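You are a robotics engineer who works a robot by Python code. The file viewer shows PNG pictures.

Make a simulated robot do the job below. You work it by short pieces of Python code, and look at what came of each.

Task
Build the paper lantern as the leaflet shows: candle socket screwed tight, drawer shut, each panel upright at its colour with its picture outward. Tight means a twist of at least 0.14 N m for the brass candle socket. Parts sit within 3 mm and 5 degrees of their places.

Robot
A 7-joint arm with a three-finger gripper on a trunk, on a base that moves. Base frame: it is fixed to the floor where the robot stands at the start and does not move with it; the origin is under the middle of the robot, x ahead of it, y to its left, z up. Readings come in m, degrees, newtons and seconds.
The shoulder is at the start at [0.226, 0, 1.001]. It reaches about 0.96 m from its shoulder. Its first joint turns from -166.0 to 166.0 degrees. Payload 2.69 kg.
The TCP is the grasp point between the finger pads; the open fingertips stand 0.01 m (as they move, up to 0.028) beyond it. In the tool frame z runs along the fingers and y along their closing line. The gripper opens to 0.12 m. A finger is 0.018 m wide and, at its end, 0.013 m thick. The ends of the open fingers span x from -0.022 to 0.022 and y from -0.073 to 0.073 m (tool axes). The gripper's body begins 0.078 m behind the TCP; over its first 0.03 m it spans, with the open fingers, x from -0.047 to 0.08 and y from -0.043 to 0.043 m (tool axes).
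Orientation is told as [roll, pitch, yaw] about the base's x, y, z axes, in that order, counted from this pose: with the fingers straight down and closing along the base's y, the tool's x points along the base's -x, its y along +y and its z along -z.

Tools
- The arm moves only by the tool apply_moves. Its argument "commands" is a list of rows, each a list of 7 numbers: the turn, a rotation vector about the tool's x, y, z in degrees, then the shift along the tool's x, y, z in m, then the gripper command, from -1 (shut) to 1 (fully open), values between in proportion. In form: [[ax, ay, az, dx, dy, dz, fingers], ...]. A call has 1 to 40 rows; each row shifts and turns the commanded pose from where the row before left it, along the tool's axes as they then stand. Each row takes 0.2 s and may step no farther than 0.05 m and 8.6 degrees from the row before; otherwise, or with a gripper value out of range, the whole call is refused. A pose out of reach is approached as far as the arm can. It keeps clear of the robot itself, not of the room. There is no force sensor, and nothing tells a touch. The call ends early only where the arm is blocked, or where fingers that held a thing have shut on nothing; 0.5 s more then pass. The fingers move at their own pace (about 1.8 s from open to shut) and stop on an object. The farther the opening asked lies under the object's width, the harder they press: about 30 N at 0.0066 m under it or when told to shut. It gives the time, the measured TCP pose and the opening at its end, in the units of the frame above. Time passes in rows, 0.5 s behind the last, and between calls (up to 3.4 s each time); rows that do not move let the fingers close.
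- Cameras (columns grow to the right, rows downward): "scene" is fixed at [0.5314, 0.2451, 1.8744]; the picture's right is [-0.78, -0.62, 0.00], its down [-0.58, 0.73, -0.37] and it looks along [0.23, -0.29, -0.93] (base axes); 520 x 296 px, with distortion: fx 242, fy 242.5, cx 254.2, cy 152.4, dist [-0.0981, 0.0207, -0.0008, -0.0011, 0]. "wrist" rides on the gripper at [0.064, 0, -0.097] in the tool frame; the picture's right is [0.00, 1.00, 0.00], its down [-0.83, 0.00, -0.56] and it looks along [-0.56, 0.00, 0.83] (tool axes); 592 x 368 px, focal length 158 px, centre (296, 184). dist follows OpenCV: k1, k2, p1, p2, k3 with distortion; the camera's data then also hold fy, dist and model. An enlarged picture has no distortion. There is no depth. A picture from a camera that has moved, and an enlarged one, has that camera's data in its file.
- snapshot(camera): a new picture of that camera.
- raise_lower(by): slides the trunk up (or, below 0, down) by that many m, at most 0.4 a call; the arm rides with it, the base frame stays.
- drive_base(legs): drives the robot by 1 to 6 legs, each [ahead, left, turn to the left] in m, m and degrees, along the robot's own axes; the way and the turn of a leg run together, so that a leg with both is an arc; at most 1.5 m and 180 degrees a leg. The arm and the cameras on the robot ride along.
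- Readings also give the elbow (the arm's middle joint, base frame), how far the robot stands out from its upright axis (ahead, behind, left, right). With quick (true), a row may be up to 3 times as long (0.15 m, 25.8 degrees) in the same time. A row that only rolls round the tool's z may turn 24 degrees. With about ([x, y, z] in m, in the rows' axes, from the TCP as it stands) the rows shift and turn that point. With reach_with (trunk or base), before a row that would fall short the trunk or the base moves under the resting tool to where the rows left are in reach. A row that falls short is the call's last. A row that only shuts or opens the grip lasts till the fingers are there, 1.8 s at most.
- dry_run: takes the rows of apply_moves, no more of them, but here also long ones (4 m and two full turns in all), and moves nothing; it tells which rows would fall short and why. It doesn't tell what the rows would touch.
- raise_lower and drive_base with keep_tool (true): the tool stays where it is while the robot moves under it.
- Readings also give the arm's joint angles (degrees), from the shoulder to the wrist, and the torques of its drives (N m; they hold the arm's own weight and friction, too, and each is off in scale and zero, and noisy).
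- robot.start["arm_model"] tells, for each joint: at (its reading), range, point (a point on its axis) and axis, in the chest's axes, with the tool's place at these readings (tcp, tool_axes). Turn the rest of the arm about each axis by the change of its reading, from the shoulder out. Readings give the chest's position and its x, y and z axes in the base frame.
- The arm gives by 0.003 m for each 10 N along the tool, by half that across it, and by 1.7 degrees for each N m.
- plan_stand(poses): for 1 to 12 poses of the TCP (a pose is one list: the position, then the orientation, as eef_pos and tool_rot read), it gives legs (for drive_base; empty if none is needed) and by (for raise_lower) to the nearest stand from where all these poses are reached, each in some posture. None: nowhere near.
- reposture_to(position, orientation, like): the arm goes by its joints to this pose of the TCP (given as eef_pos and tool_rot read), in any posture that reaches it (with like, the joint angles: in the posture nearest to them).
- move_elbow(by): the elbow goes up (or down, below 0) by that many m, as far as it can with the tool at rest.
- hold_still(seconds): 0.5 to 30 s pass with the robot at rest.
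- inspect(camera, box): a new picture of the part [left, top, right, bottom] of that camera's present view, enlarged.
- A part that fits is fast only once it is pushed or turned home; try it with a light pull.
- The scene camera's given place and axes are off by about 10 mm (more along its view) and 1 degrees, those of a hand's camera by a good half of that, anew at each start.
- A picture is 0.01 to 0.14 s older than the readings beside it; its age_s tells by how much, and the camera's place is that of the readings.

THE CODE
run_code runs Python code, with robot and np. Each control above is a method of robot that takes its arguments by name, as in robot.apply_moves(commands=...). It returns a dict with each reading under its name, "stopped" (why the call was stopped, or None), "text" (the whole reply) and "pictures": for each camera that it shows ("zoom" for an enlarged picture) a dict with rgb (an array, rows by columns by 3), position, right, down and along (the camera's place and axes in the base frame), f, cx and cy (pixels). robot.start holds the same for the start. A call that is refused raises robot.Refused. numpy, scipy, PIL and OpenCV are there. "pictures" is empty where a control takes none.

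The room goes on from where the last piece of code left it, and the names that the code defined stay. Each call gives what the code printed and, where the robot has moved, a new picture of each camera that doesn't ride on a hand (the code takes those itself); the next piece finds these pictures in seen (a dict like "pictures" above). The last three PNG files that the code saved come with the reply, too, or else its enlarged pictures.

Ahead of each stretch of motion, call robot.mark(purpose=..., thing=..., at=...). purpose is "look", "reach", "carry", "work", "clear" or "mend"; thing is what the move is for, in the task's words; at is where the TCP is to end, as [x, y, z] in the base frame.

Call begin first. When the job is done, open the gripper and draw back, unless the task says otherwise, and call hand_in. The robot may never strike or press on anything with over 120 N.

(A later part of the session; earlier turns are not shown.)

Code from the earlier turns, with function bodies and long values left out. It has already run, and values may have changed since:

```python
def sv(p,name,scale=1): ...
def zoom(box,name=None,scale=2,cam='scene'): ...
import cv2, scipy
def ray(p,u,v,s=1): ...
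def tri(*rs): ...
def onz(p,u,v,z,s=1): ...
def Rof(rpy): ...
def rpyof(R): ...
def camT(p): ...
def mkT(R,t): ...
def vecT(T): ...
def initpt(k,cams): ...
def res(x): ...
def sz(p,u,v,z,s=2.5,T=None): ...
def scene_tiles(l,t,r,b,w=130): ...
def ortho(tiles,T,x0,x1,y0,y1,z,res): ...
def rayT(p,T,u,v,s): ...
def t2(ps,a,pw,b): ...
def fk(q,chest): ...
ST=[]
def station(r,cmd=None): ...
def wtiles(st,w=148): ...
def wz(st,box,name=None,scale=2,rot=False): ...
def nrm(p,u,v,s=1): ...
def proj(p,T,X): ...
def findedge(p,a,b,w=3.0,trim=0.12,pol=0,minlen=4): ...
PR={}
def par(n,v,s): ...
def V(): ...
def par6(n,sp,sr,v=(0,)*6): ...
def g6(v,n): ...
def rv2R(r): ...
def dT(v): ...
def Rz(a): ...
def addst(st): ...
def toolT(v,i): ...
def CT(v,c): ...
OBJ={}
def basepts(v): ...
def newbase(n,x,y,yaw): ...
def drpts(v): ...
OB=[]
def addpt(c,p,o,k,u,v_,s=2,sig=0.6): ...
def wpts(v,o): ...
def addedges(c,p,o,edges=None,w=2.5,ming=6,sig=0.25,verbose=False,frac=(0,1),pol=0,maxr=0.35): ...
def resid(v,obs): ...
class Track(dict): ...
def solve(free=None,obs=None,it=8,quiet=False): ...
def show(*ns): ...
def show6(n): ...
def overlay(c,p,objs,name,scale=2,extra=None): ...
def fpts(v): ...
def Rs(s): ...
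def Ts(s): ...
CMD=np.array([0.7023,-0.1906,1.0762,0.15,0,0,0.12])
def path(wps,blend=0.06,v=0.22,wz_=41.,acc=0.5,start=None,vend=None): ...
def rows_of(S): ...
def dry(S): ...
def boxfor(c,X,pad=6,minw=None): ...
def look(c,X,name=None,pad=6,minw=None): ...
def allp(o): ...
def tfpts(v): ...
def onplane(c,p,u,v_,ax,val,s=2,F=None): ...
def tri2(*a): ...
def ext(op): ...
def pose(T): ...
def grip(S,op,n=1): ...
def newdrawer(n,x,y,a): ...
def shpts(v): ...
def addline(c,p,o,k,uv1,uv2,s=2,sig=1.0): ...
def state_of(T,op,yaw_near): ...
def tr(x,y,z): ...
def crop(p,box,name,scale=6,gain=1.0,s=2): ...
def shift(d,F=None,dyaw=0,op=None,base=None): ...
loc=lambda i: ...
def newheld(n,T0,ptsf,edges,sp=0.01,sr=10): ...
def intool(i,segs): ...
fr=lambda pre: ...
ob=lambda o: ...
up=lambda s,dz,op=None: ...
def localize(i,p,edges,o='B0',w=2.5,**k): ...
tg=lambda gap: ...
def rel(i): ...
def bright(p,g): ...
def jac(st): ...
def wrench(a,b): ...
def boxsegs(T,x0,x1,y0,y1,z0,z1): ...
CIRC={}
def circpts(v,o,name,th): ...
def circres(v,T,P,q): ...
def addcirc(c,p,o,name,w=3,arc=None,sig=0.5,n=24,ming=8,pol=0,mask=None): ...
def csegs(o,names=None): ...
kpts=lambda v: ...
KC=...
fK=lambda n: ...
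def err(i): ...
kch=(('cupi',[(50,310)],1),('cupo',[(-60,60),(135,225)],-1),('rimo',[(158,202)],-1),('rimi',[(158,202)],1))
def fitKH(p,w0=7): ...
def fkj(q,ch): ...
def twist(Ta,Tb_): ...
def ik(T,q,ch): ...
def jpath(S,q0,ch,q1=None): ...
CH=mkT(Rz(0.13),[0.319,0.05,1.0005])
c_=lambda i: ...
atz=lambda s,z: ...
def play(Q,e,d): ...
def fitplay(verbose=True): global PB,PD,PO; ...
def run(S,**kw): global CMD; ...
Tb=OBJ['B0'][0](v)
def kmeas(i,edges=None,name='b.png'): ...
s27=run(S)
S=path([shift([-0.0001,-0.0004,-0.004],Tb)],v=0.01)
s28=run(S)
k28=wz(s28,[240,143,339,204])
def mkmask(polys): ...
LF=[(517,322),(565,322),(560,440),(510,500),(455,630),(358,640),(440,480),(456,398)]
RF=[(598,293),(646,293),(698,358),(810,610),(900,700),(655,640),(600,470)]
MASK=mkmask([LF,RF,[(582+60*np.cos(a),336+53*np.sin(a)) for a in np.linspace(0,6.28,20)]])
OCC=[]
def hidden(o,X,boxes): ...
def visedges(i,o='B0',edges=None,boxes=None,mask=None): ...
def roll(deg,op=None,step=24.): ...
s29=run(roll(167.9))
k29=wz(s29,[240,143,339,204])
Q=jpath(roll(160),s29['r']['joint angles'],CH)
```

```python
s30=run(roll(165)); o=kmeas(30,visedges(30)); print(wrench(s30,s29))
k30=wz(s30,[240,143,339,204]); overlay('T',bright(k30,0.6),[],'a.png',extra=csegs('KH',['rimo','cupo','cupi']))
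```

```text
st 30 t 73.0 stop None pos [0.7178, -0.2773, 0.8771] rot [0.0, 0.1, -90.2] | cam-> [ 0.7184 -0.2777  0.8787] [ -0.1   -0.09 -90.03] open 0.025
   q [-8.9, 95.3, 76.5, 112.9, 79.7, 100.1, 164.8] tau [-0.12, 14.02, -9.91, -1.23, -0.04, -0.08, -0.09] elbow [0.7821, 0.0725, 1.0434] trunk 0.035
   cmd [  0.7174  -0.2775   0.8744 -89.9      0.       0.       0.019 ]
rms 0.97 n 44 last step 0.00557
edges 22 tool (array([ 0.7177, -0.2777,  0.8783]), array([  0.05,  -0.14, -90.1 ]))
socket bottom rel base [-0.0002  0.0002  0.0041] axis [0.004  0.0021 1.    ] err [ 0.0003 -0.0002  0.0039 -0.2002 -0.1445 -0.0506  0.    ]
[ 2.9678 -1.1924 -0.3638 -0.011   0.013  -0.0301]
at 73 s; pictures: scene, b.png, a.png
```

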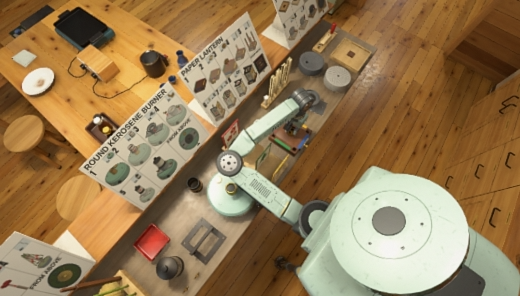

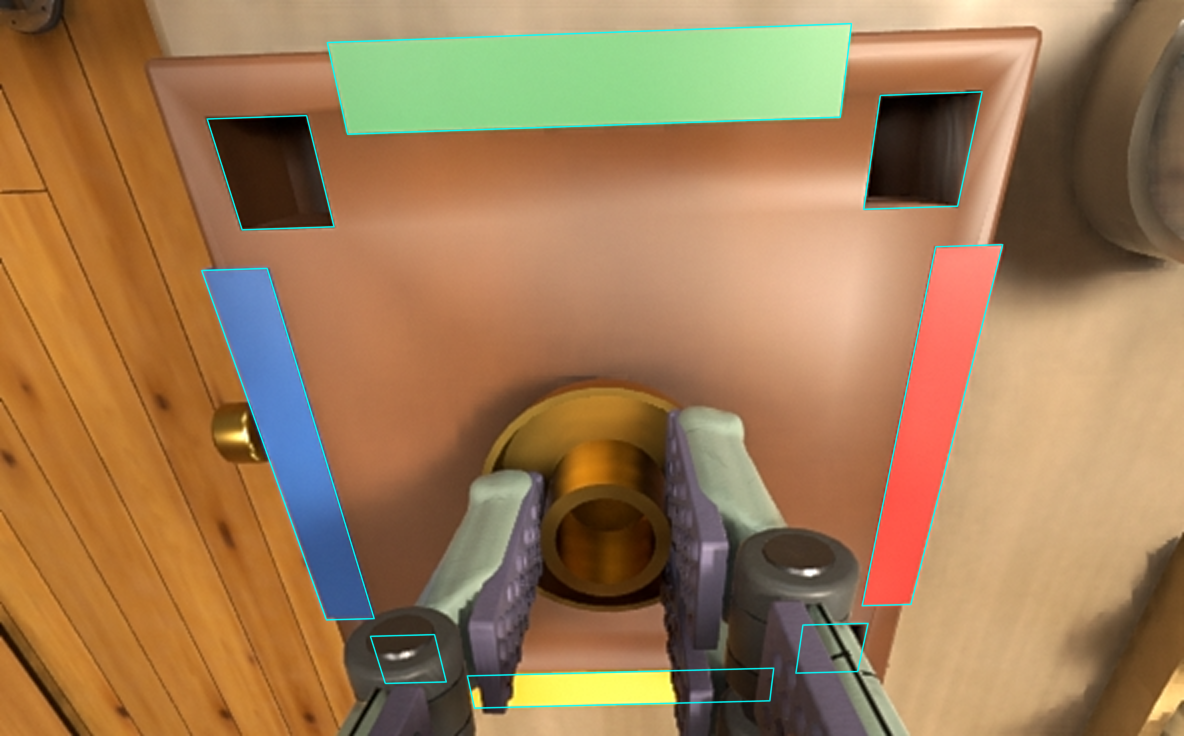

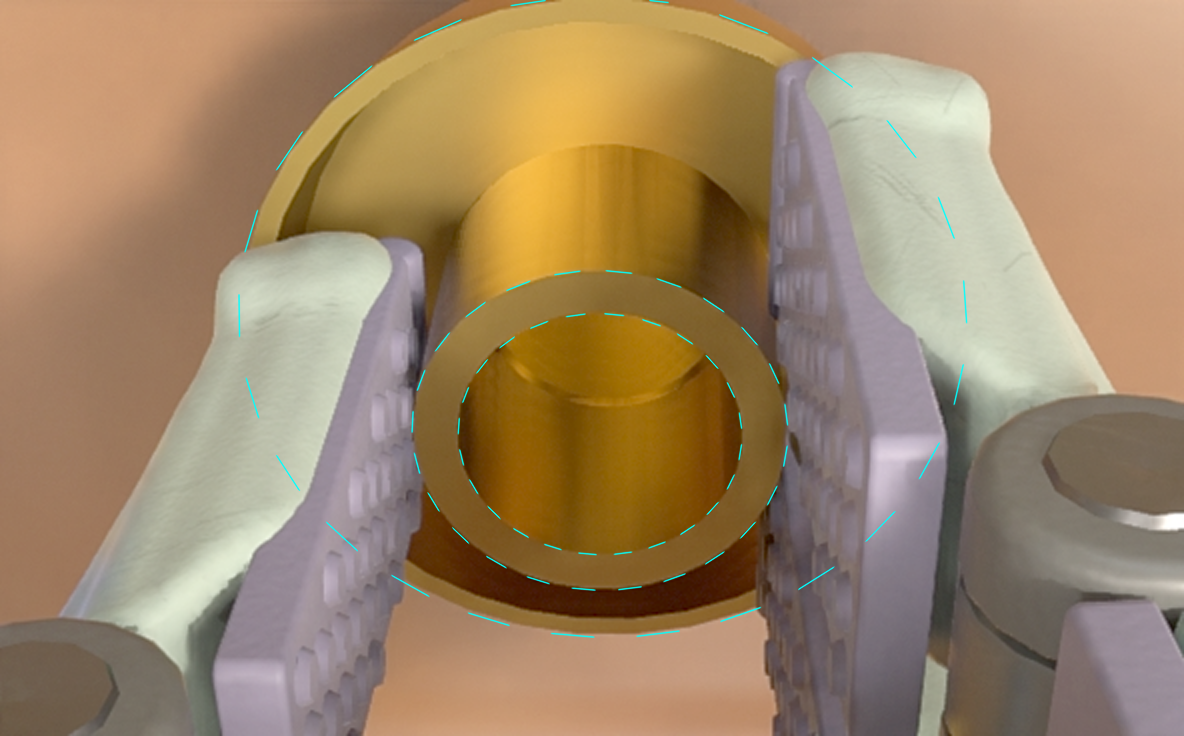

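```python
def seq(*fs):
    global CMD
    c0=CMD.copy(); S=np.array([CMD])
    for f in fs:
        S=np.vstack([S,f()[1:]]); CMD=S[-1].copy()
    CMD=c0; return S
G=lambda op:(lambda:grip(np.array([CMD]),op))
MV=lambda d,**k:(lambda:np.array([CMD,shift(d,**k)]))
S=seq(MV([0,0,0.0048],op=0.038),G(0.038),lambda:roll(-330))
s31=run(S); o=kmeas(31,visedges(31))
par('K2z',0.004,0.003);par('K2x',0,.001);par('K2y',0,.001)
def ksock(i,name='a.png'):
    n=f'KS{i}'; par(n+'z',PR['K2z'][0],.003);par(n+'x',0,.00015);par(n+'y',0,.00015)
    OBJ[n]=(lambda v:OBJ['B0'][0](v)@tr(v[n+'x'],v[n+'y'],v[n+'z']),kpts,[]); CIRC[n]=KC
    p=wz(ST[i],[240,140,339,201])
    for w in(5,2):
        k=[addcirc(i,p,n,c,w=w,arc=a,pol=pl,n=36,ming=4) for c,a,pl in kch]; solve(fr(n),ob(n),quiet=True)
    show(n+'x',n+'y',n+'z'); PR['K2z'][0]=PR[n+'z'][0]; overlay(i,bright(p,0.6),[],name,extra=csegs(n,['rimo','cupo','cupi'])); OB[:]=[q for q in OB if q['o']!=n]
ksock(31)
```

```text
st 31 t 76.9 stop None pos [0.7188, -0.2774, 0.8822] rot [0.1, 0.0, -119.8] | cam-> [ 0.717  -0.2775  0.8807] [   0.08   -0.05 -119.44] open 0.0379
   q [-11.5, 113.1, 87.2, 112.7, 67.7, 83.7, -160.7] tau [-1.37, 14.22, -11.33, -3.67, -0.04, 0.16, -0.12] elbow [0.752, 0.0828, 1.1422] trunk 0.035
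   cmd [  0.7174  -0.2775   0.8792 240.1      0.       0.       0.038 ]
rms 0.81 n 54 last step 0.00105
edges 27 tool (array([ 0.7174, -0.2778,  0.8815]), array([   0.05,    0.01, -119.62]))
socket bottom rel base [-0.0004  0.0002  0.0073] axis [ 0.0032 -0.0025  1.    ] err [ 0.     -0.0003  0.0023  0.2759 -0.015  -0.0457  0.    ]
KS31x=0.0001(0.0000)  KS31y=0.0001(0.0001)  KS31z=0.0036(0.0001)
at 77 s; pictures: scene, b.png, a.png
```

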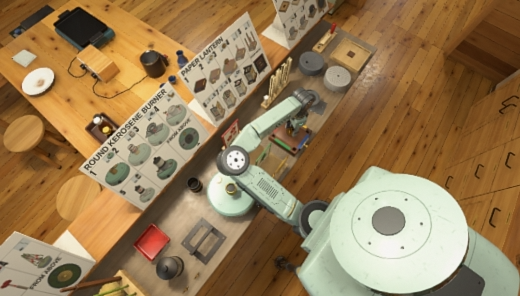

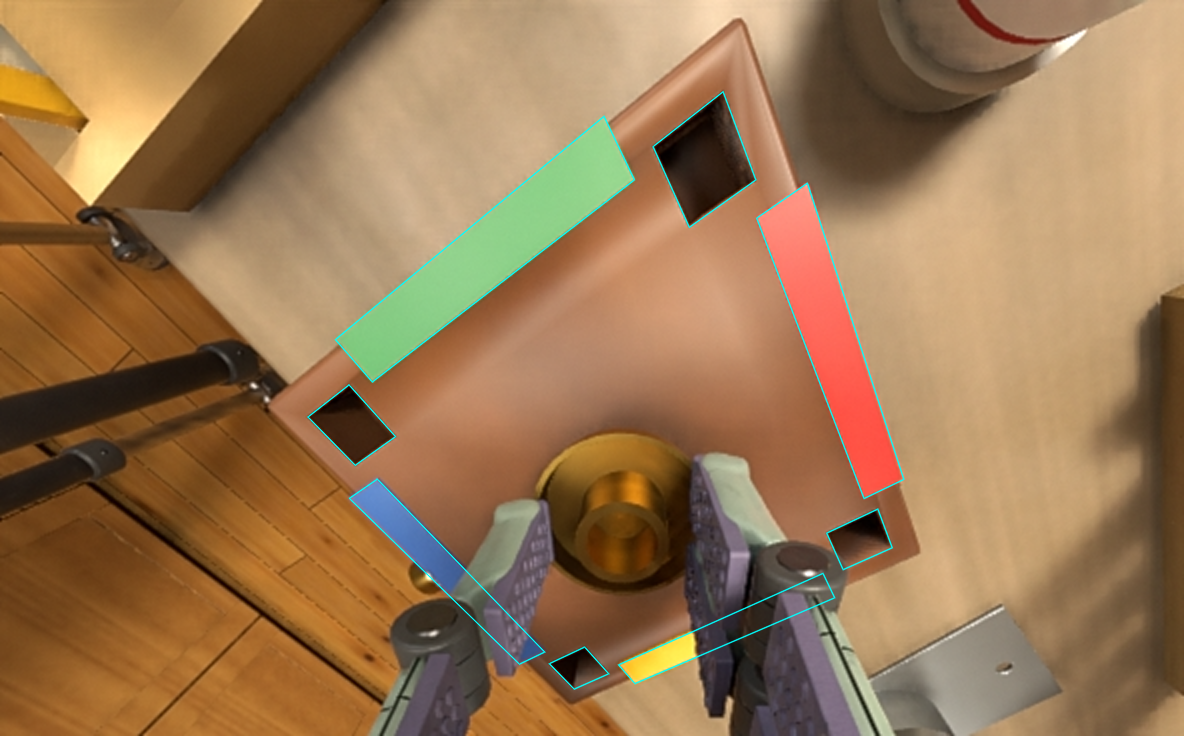

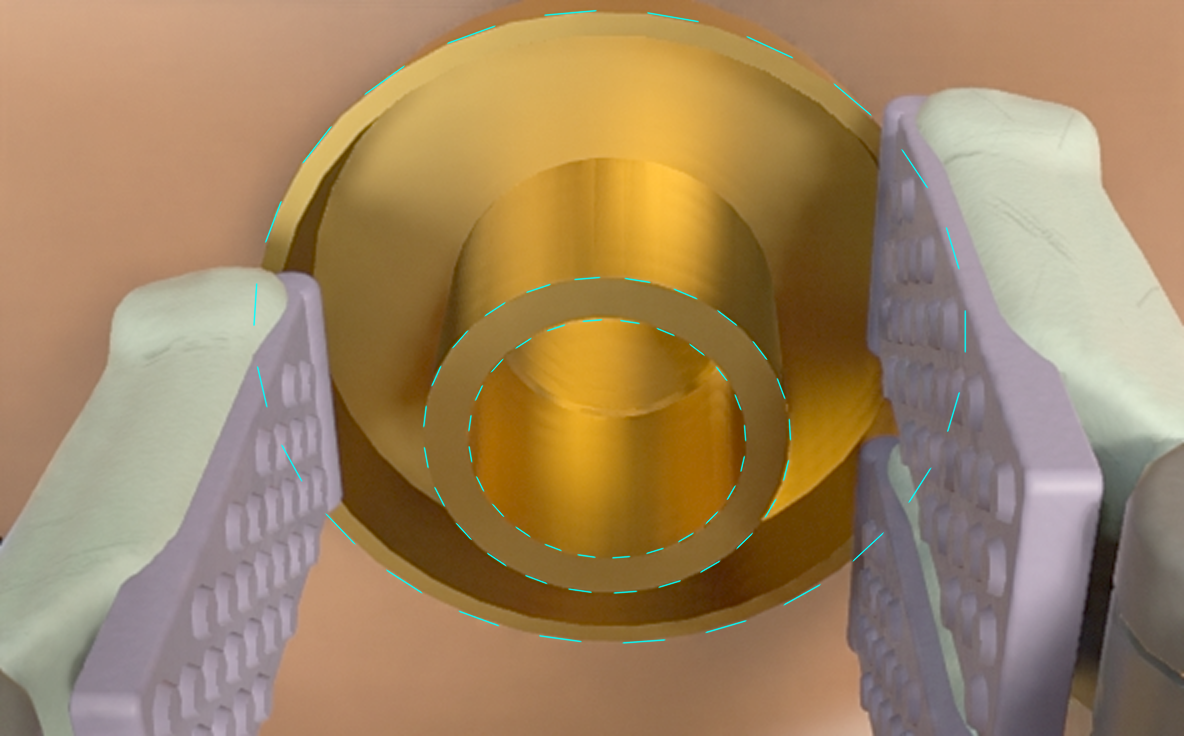

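```python
S=seq(MV([0.0002,0,-0.002],op=0.03),G(0.020),lambda:roll(328))
s32=run(S); o=kmeas(32,visedges(32)); ksock(32)
```

```text
st 32 t 80.9 stop None pos [0.7183, -0.2763, 0.8789] rot [-0.2, 0.2, -88.1] | cam-> [ 0.7176 -0.2787  0.8787] [ -0.02   0.13 -87.88] open 0.0249
   q [-8.5, 94.9, 75.9, 112.5, 79.7, 101.2, 162.7] tau [-0.46, 15.38, -11.4, -1.03, -0.02, 0.19, -0.16] elbow [0.7783, 0.0699, 1.0415] trunk 0.035
   cmd [  0.7176  -0.2775   0.8772 -87.9      0.       0.       0.02  ]
rms 1.03 n 42 last step 0.00519
edges 21 tool (array([ 0.7178, -0.2779,  0.8793]), array([ -0.07,   0.12, -88.05]))
socket bottom rel base [-0.0002  0.0002  0.0052] axis [ 0.006  -0.0024  1.    ] err [ 0.0002 -0.0004  0.0021 -0.1502  0.1149  0.0722  0.    ]
KS32x=-0.0000(0.0000)  KS32y=0.0002(0.0001)  KS32z=0.0030(0.0001)
at 81 s; pictures: scene, b.png, a.png
```

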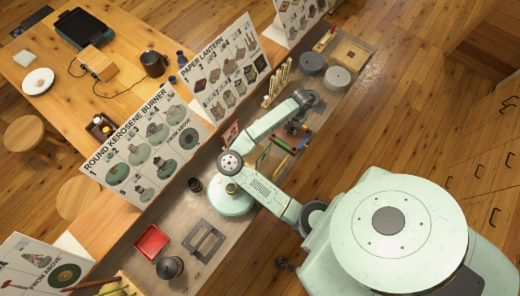

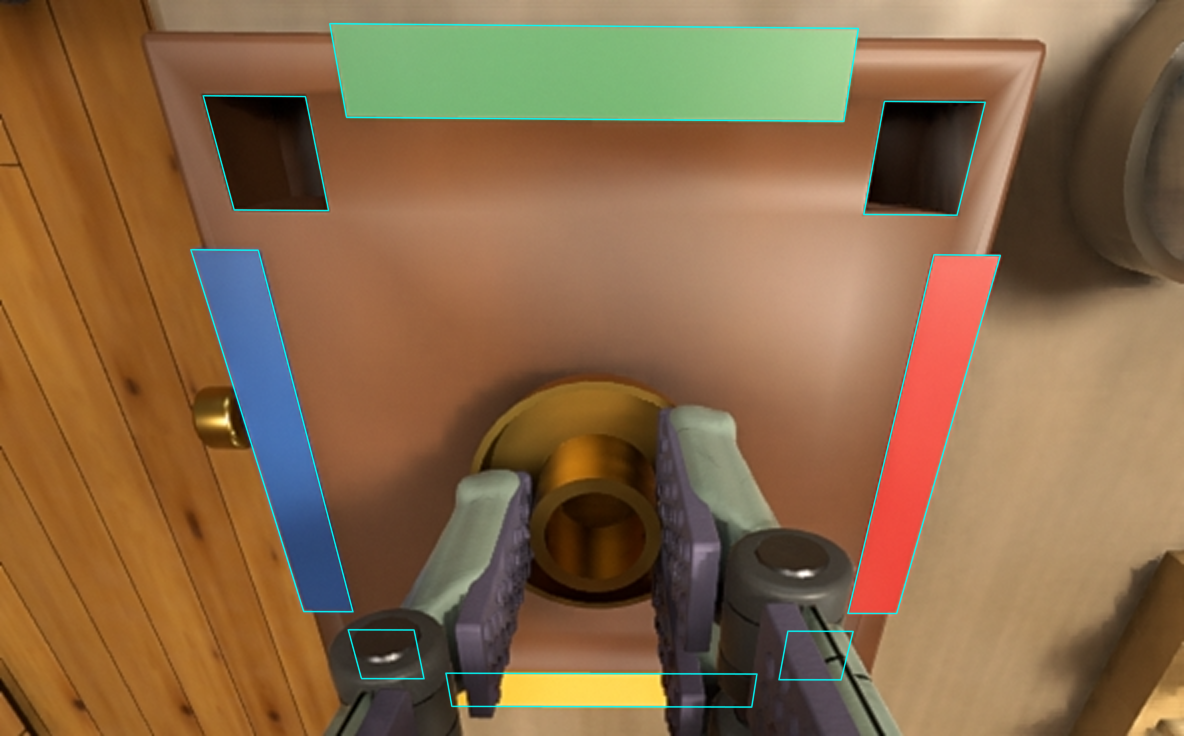

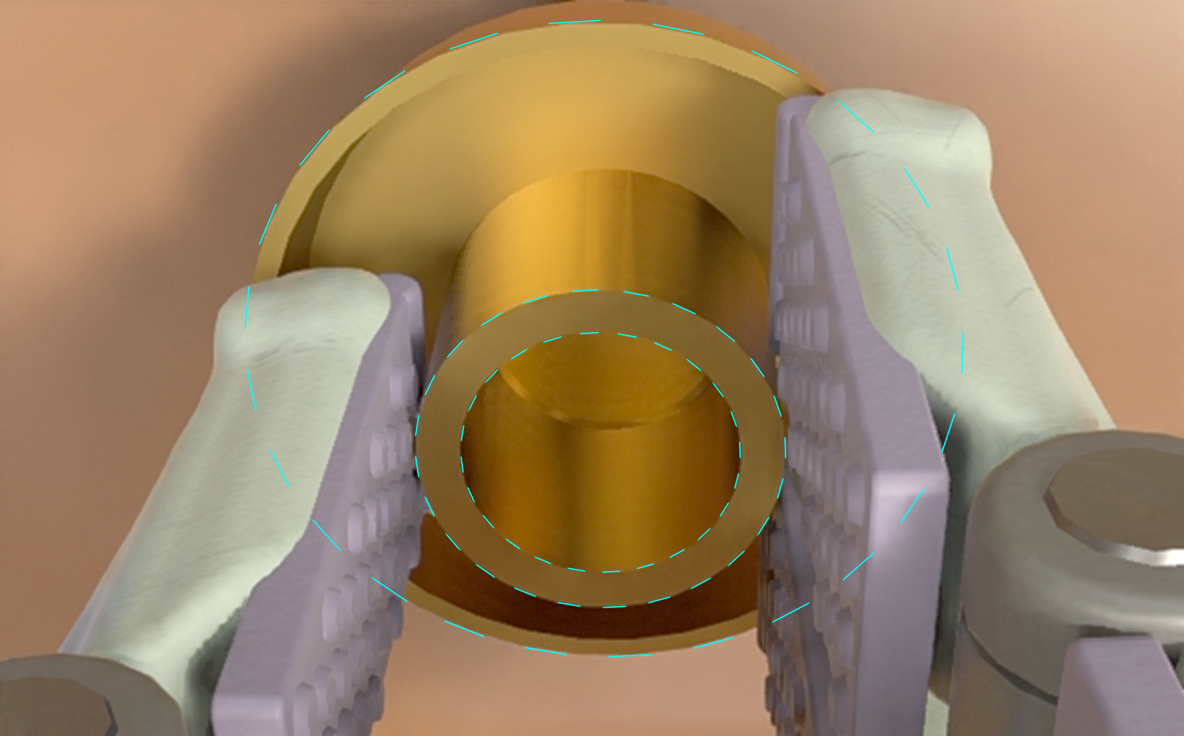

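```python
S=seq(G(0.038),lambda:roll(-330),MV([0,0,-0.001],op=0.03),G(0.020),lambda:roll(330)); print(len(S))
s33=run(S); o=kmeas(33,visedges(33)); PR['K2z'][0]-=.001; ksock(33)
```

```text
34
st 33 t 88.9 stop None pos [0.718, -0.2777, 0.8789] rot [-0.1, -0.2, -87.9] | cam-> [ 0.7173 -0.2774  0.8778] [ -0.11  -0.2  -87.63] open 0.0249
   q [-9.2, 96.6, 77.4, 112.9, 78.9, 98.8, 162.8] tau [-0.01, 16.03, -10.93, -1.61, -0.06, 0.27, -0.07] elbow [0.7744, 0.0752, 1.051] trunk 0.035
   cmd [  0.7176  -0.2775   0.8762 -87.9      0.       0.       0.02  ]
rms 0.97 n 40 last step 0.00225
edges 20 tool (array([ 0.7176, -0.2778,  0.8777]), array([  0.01,  -0.2 , -87.84]))
socket bottom rel base [-0.0003  0.0001  0.0035] axis [0.0047 0.0032 1.    ] err [ 0.     -0.0003  0.0015  0.0623 -0.2017 -0.0129  0.    ]
KS33x=-0.0001(0.0000)  KS33y=0.0003(0.0001)  KS33z=0.0022(0.0001)
at 89 s; pictures: scene, b.png, a.png
```

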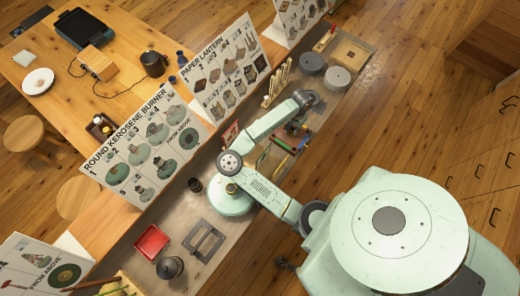

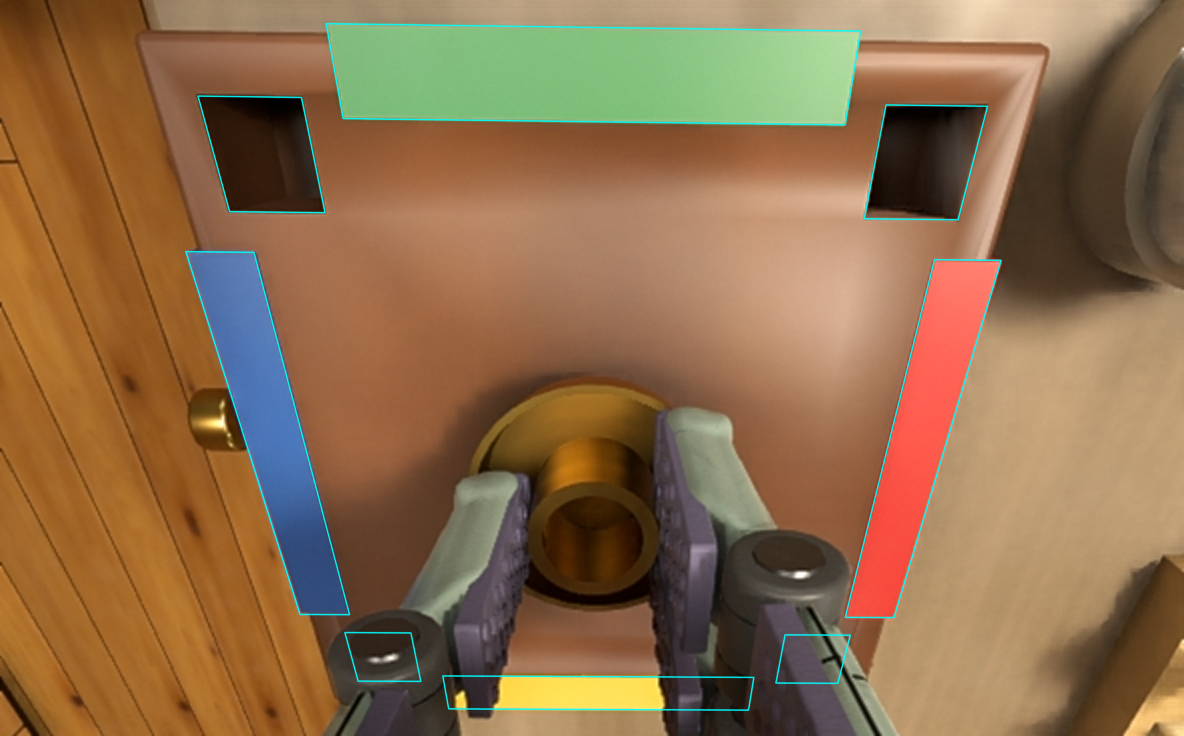

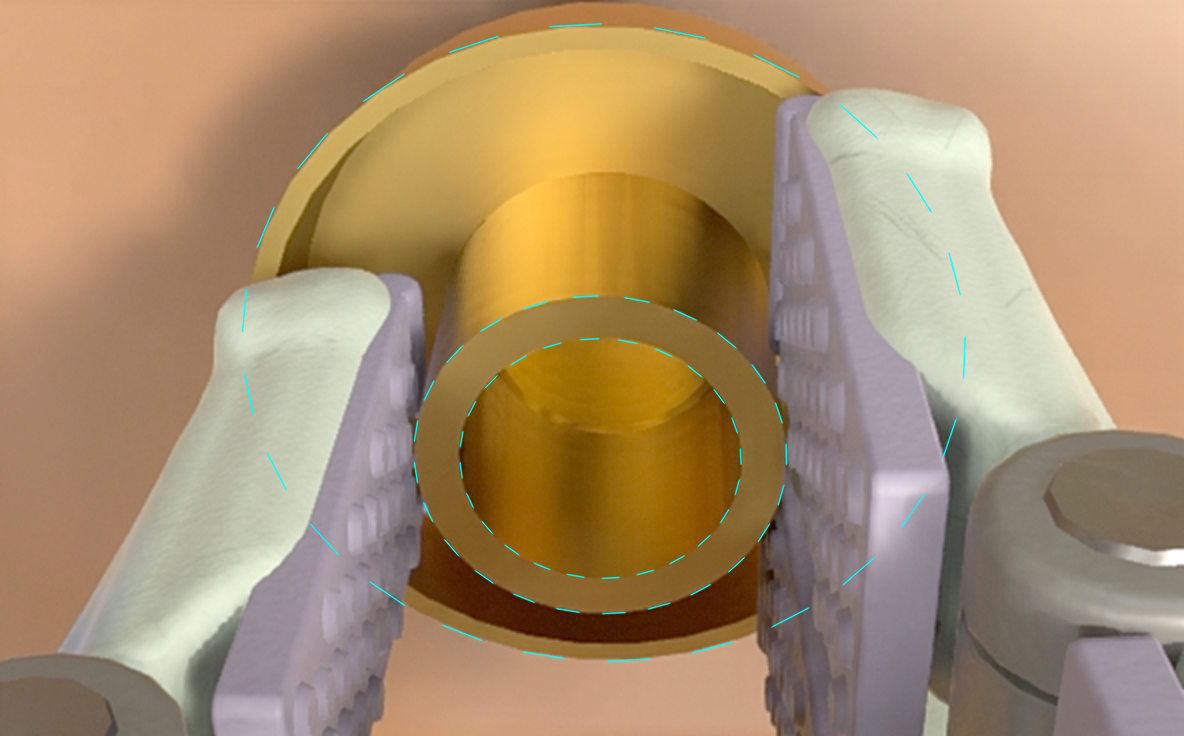

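```python
S=seq(G(0.038),lambda:roll(-330),MV([0,0,-0.0008],op=0.03),G(0.022),lambda:roll(330))
s34=run(S); o=kmeas(34,visedges(34)); PR['K2z'][0]-=.001; ksock(34)
```

```text
st 34 t 96.9 stop None pos [0.7179, -0.2778, 0.8791] rot [0.2, 0.2, -88.0] | cam-> [ 0.7166 -0.2774  0.8777] [  0.2    0.18 -87.64] open 0.0249
   q [-9.0, 96.7, 77.2, 112.8, 78.8, 99.3, 162.6] tau [-0.26, 15.55, -11.65, -0.61, -0.64, -0.19, -0.06] elbow [0.7763, 0.0725, 1.0484] trunk 0.035
   cmd [  0.7176  -0.2775   0.8754 -87.9      0.       0.       0.022 ]
rms 0.95 n 42 last step 0.00251
edges 21 tool (array([ 0.7177, -0.2779,  0.8778]), array([  0.28,   0.11, -87.72]))
socket bottom rel base [-0.      0.0003  0.0036] axis [ 0.     -0.0022  1.    ] err [ 0.0001 -0.0004  0.0024  0.1796  0.1173 -0.272   0.    ]
KS34x=-0.0000(0.0000)  KS34y=0.0002(0.0001)  KS34z=0.0018(0.0001)
at 97 s; pictures: scene, b.png, a.png
```

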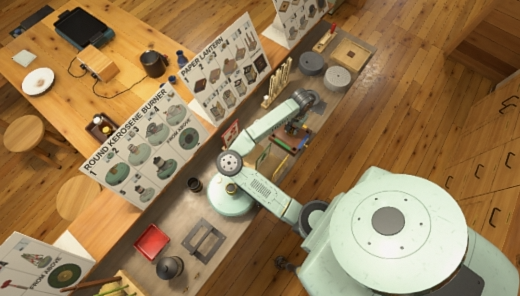

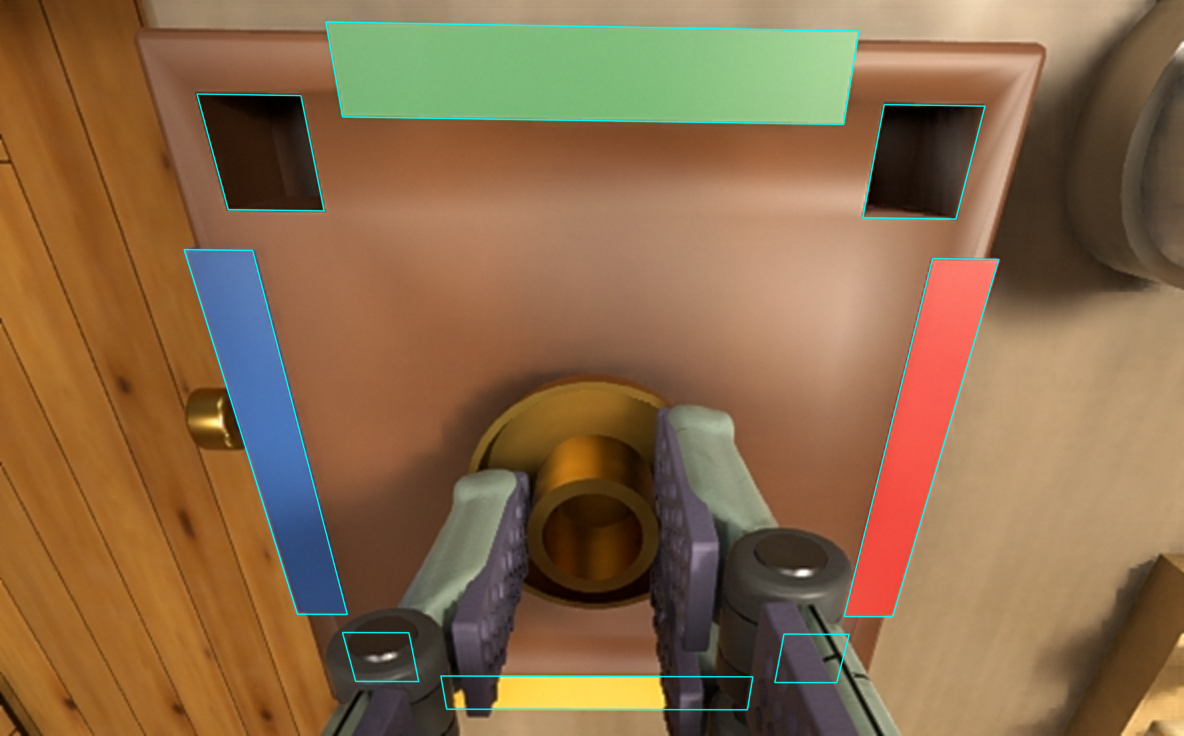

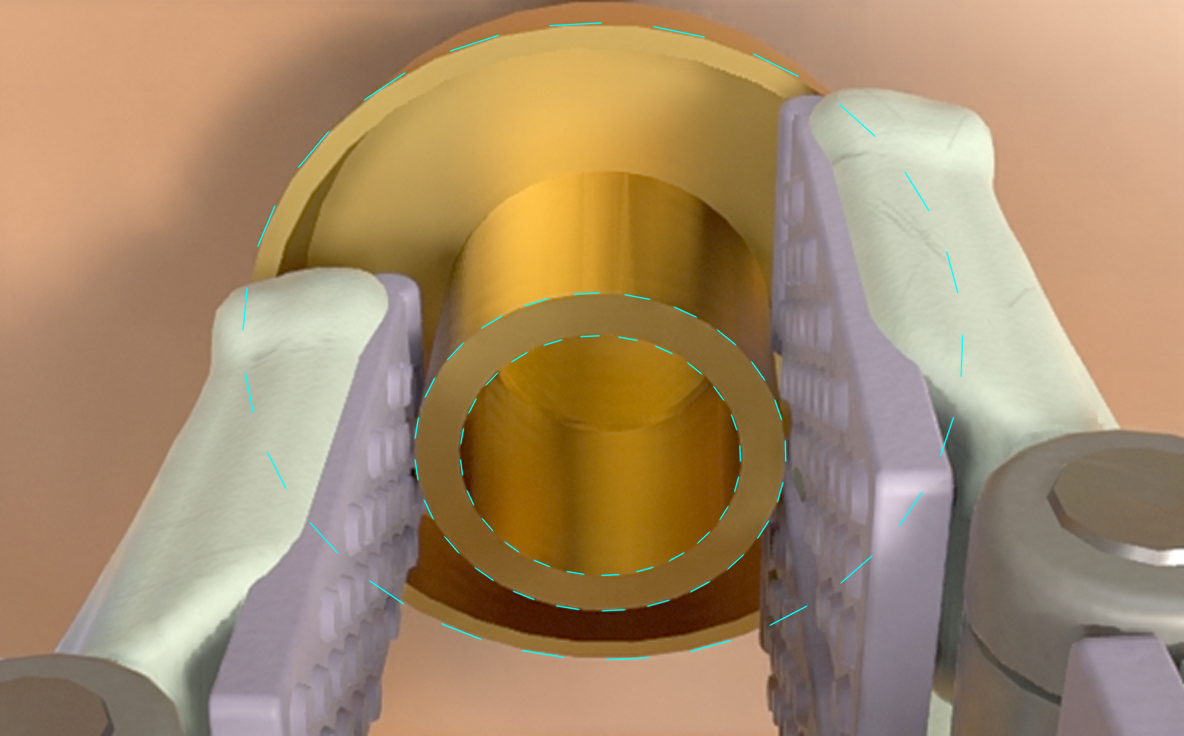

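```python
print([s['r']['joint torques'][6] for s in ST])
S=seq(G(0.038),lambda:roll(-178),G(0.018))
s35=run(S); o=kmeas(35,visedges(35)); ksock(35,'c.png')
s36=run(roll(40,step=14)); o=kmeas(36,visedges(36)); ksock(36)
```

```text
[-0.2, -0.15, -0.11, -0.09, -0.15, -0.19, -0.17, -0.19, -0.21, -0.11, -0.22, -0.19, -0.2, -0.19, -0.12, -0.1, -0.17, -0.13, -0.16, -0.03, -0.09, 0.27, -0.08, -0.14, -0.17, -0.12, -0.13, -0.22, -0.07, -0.12, -0.09, -0.12, -0.16, -0.07, -0.06]
st 35 t 101.0 stop None pos [0.7192, -0.2777, 0.878] rot [-0.3, 0.1, 90.0] | cam-> [ 0.7177 -0.2796  0.8779] [-0.21  0.13 90.31] open 0.0249
   q [-11.1, 110.2, 86.1, 112.8, 70.1, 85.7, -11.5] tau [-0.72, 14.94, -11.12, -2.66, -0.09, 0.2, -0.11] elbow [0.7535, 0.0815, 1.1262] trunk 0.035
   cmd [ 0.7176 -0.2775  0.8754 90.1     0.      0.      0.018 ]
rms 0.78 n 42 last step 0.000728
edges 21 tool (array([ 0.7179, -0.2786,  0.8777]), array([-0.31,  0.07, 90.13]))
socket bottom rel base [ 0.0002 -0.0009  0.0035] axis [-0.0102  0.0018  0.9999] err [ 0.0003 -0.0011  0.0023  0.0254 -0.0679 -0.3112  0.    ]
KS35x=-0.0001(0.0000)  KS35y=-0.0002(0.0001)  KS35z=0.0017(0.0001)
st 36 t 102.3 stop None pos [0.7189, -0.2774, 0.8782] rot [-0.3, -0.2, 50.2] | cam-> [ 0.7173 -0.2773  0.878 ] [-0.27 -0.08 50.52] open 0.0249
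   q [-10.7, 105.9, 83.3, 112.8, 73.0, 89.9, 26.9] tau [-0.65, 15.23, -11.51, -2.48, 0.15, 0.38, 0.07] elbow [0.7639, 0.0798, 1.1045] trunk 0.035
   cmd [ 0.7176 -0.2775  0.8754 50.1     0.      0.      0.018 ]
rms 0.92 n 56 last step 0.00103
edges 28 tool (array([ 0.7179, -0.278 ,  0.8777]), array([-0.25, -0.15, 50.26]))
socket bottom rel base [ 0.     -0.0003  0.0036] axis [-0.0084  0.0045  1.    ] err [ 0.0003 -0.0005  0.0023  0.156  -0.0501 -0.288   0.    ]
KS36x=-0.0002(0.0000)  KS36y=-0.0002(0.0000)  KS36z=0.0017(0.0001)
at 102 s; pictures: scene, c.png, b.png, a.png
```

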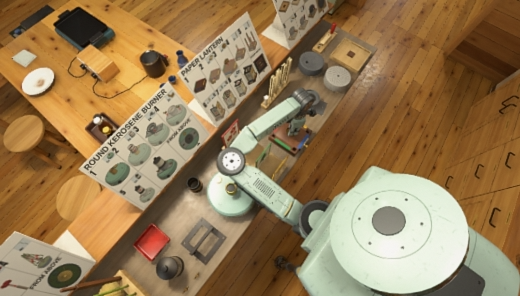

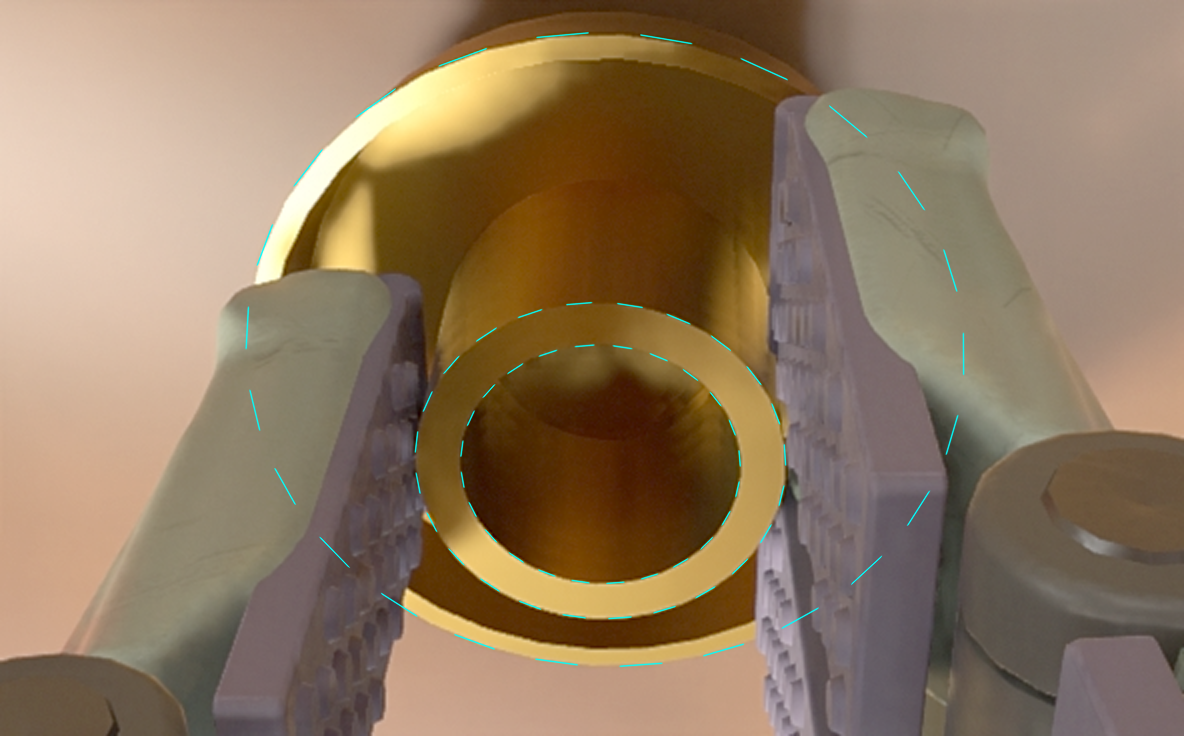

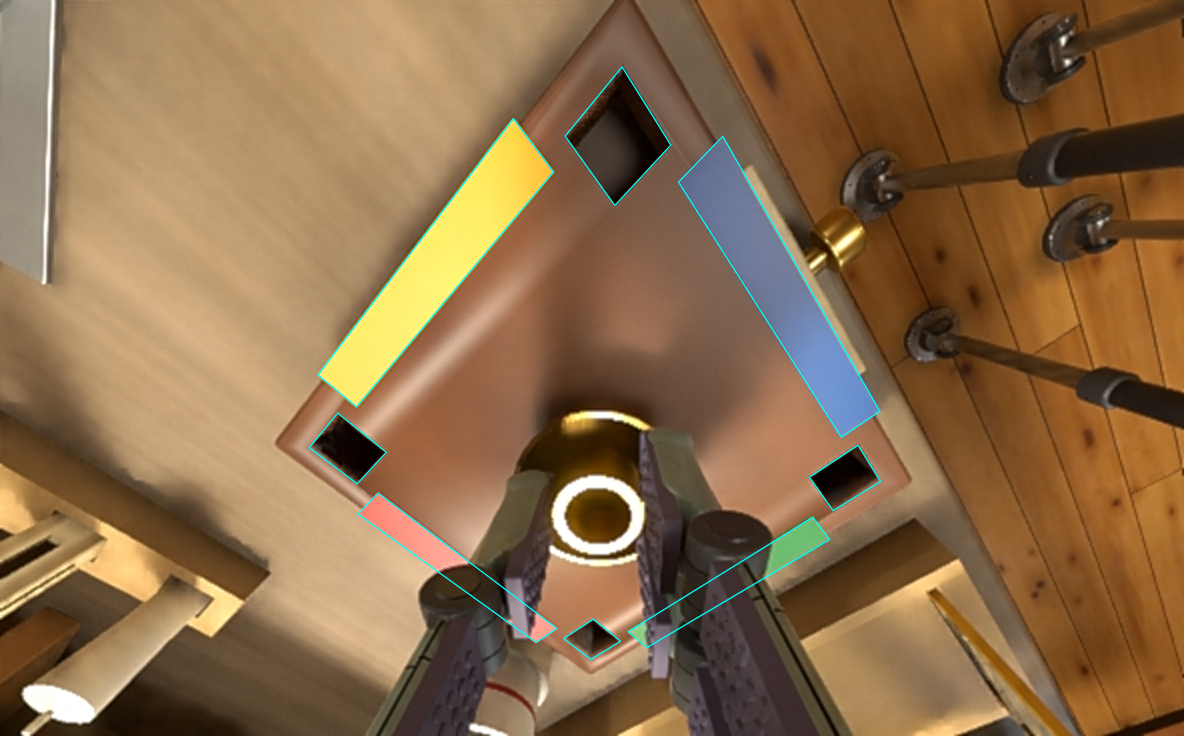

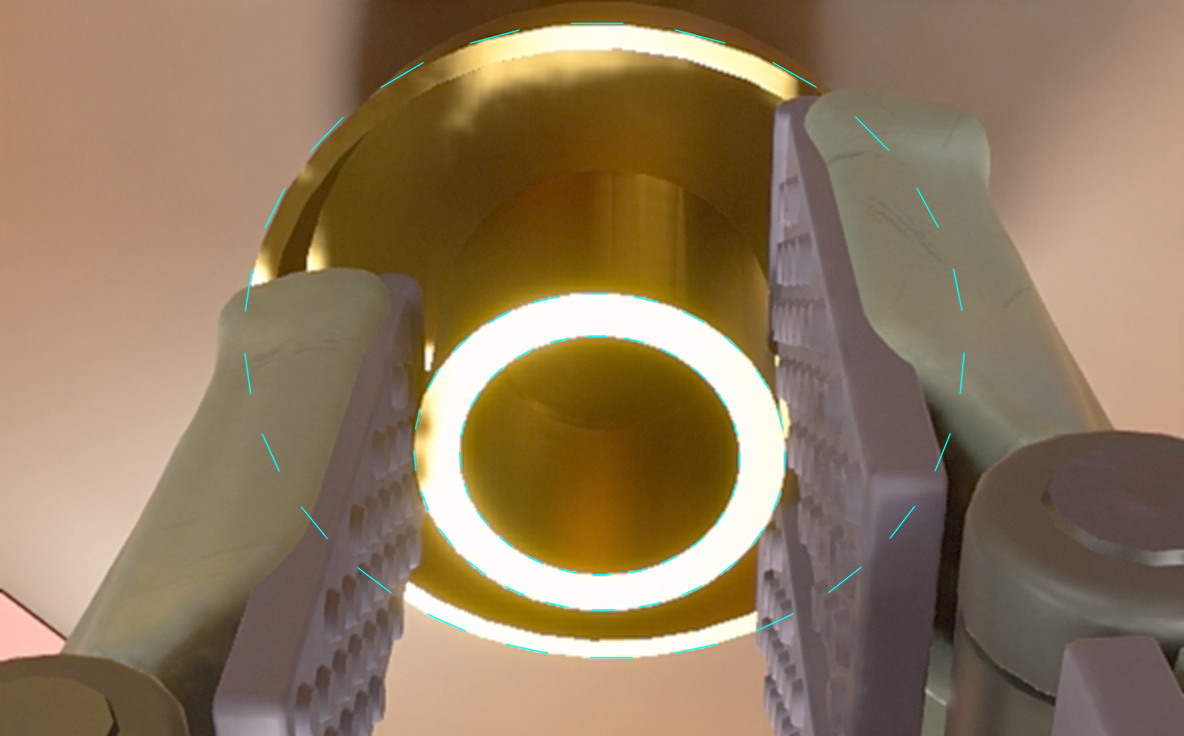

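```python
def taus(n=4): return [robot.hold_still(seconds=0.5)['joint torques'][6] for _ in range(n)]
a=taus(5); print(a,np.mean(a))
print('drawer plate outer top edge',onplane(36,s36['pics'][0],808,268,2,-0.008,F=Tb))
```

```text
[0.0, 0.02, 0.04, -0.04, 0.04] 0.012
drawer plate outer top edge [-0.0831 -0.0036 -0.008 ]
at 105 s; pictures: scene
```

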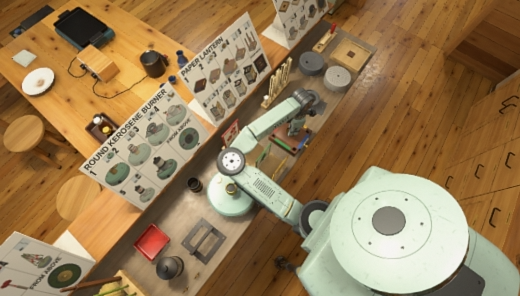

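```python
S=seq(G(0.066),lambda:path([shift([0,0.0003,-0.012])],v=0.04),G(0.047))
robot.mark(purpose='work',thing='candle socket',at=[float(x) for x in S[-1,:3]])
s37=run(S); a0=taus(3)+[s37['r']['joint torques'][6]]; print('baseline',a0,np.mean(a0))
k37=wz(s37,[235,135,345,204]); sv(bright(k37,0.6),'a.png',2)
s38=run(roll(16,step=8)); a=[s38['r']['joint torques'][6]]+taus(3); print(a,np.mean(a))
k38=wz(s38,[235,135,345,204]); sv(bright(k38,0.6),'b.png',2)
```

```text
st 37 t 107.5 stop None pos [0.7191, -0.2773, 0.8649] rot [-0.3, -0.1, 49.7] | cam-> [ 0.7177 -0.2759  0.8646] [-0.25 -0.04 49.97] open 0.0514
   q [-10.8, 105.1, 84.5, 113.6, 74.3, 88.9, 27.0] tau [-1.23, 14.1, -10.39, -1.2, -0.53, 0.61, -0.11] elbow [0.765, 0.0796, 1.0988] trunk 0.035
   cmd [ 0.7176 -0.2772  0.8634 50.1     0.      0.      0.047 ]
baseline [-0.14, -0.19, -0.16, -0.11] -0.15
st 38 t 110.0 stop None pos [0.7175, -0.2784, 0.866] rot [0.0, 0.3, 34.9] | cam-> [ 0.717  -0.2768  0.866 ] [-0.09  0.15 35.31] open 0.0514
   q [-10.7, 103.6, 83.5, 113.4, 74.9, 90.2, 41.6] tau [-1.51, 15.2, -12.16, -1.84, -0.15, 1.05, 0.21] elbow [0.7695, 0.0814, 1.0901] trunk 0.035
   cmd [ 0.7176 -0.2772  0.8634 34.1     0.      0.      0.047 ]
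[0.21, -0.08, -0.13, -0.11] -0.0275
at 111 s; pictures: scene, a.png, b.png
```

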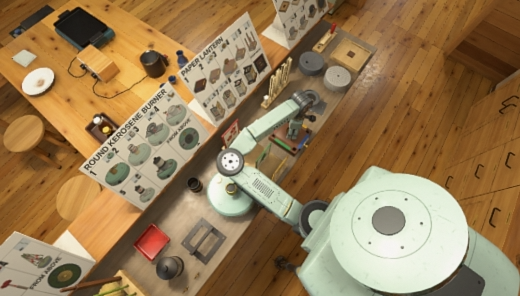

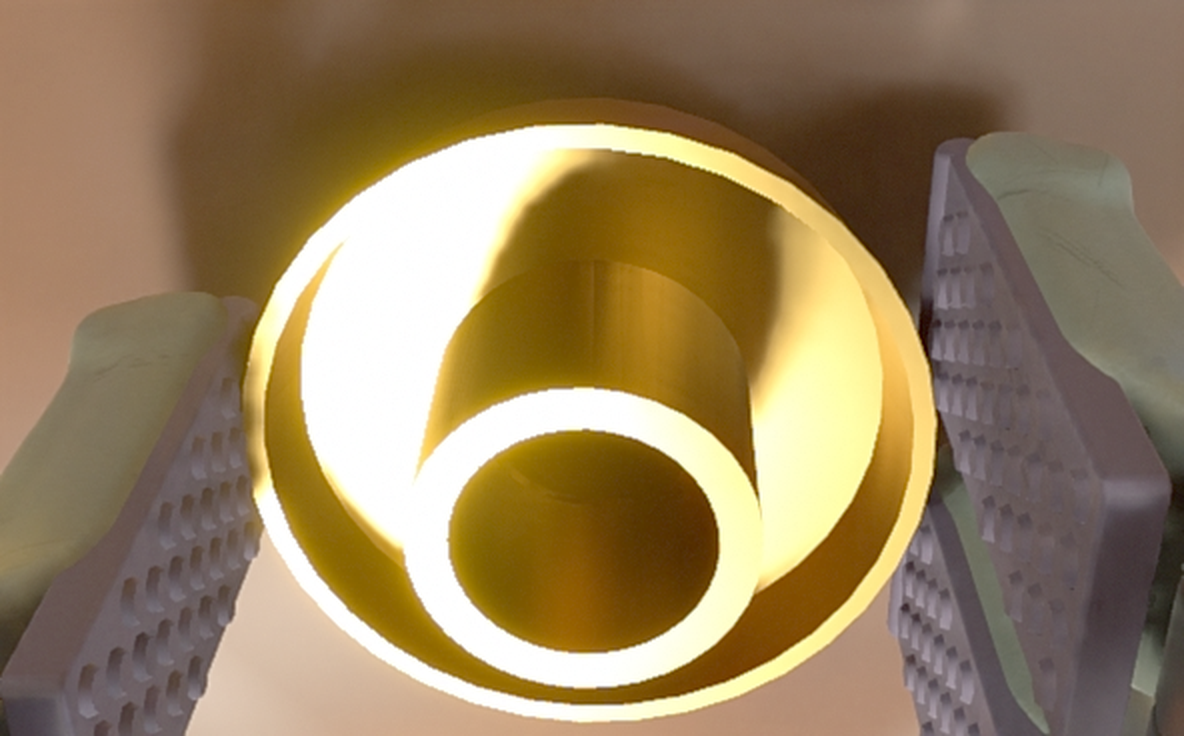

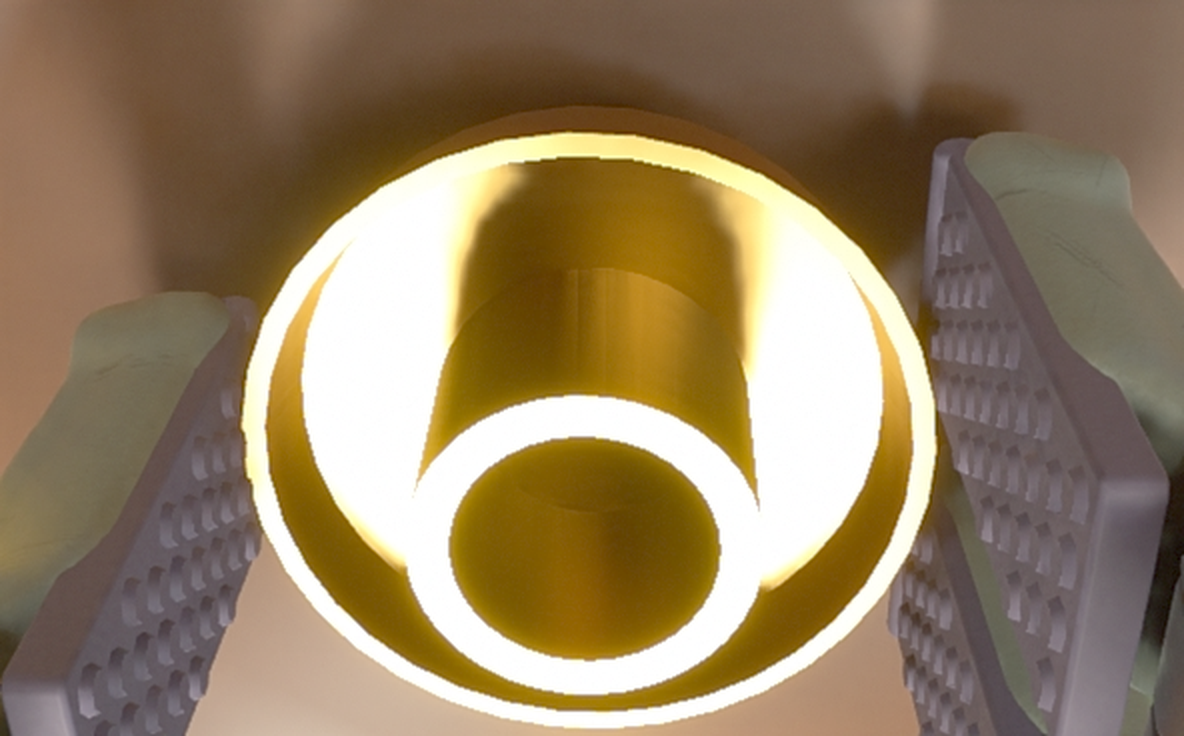

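```python
r0=robot.hold_still(seconds=0.5); print(r0['tool_rot'],r0['joint torques'],r0['joint angles'],r0['opening'])
s39=run(roll(0.8)); a=[s39['r']['joint torques'][6]]+taus(2); print(a,np.mean(a))
k39=wz(s39,[235,135,345,204]); sv(bright(k39,0.6),'b.png',2)
```

```text
[-0.1, 0.1, 34.4] [-0.63, 15.66, -11.63, -1.33, -0.71, 0.71, -0.06] [-10.6, 103.6, 83.5, 113.5, 75.1, 90.2, 42.1] 0.0514
st 39 t 112.5 stop None pos [0.7178, -0.2775, 0.8661] rot [-0.2, 0.1, 33.4] | cam-> [ 0.7177 -0.2768  0.8657] [-0.14  0.17 33.6 ] open 0.0514
   q [-10.7, 103.5, 83.5, 113.5, 75.2, 90.3, 43.0] tau [-0.83, 15.13, -12.22, -0.98, -0.68, 0.47, -0.04] elbow [0.7677, 0.0839, 1.0901] trunk 0.035
   cmd [ 0.7176 -0.2772  0.8634 33.3     0.      0.      0.047 ]
[-0.04, -0.03, -0.04] -0.036666666666666674
at 113 s; pictures: scene, b.png
```

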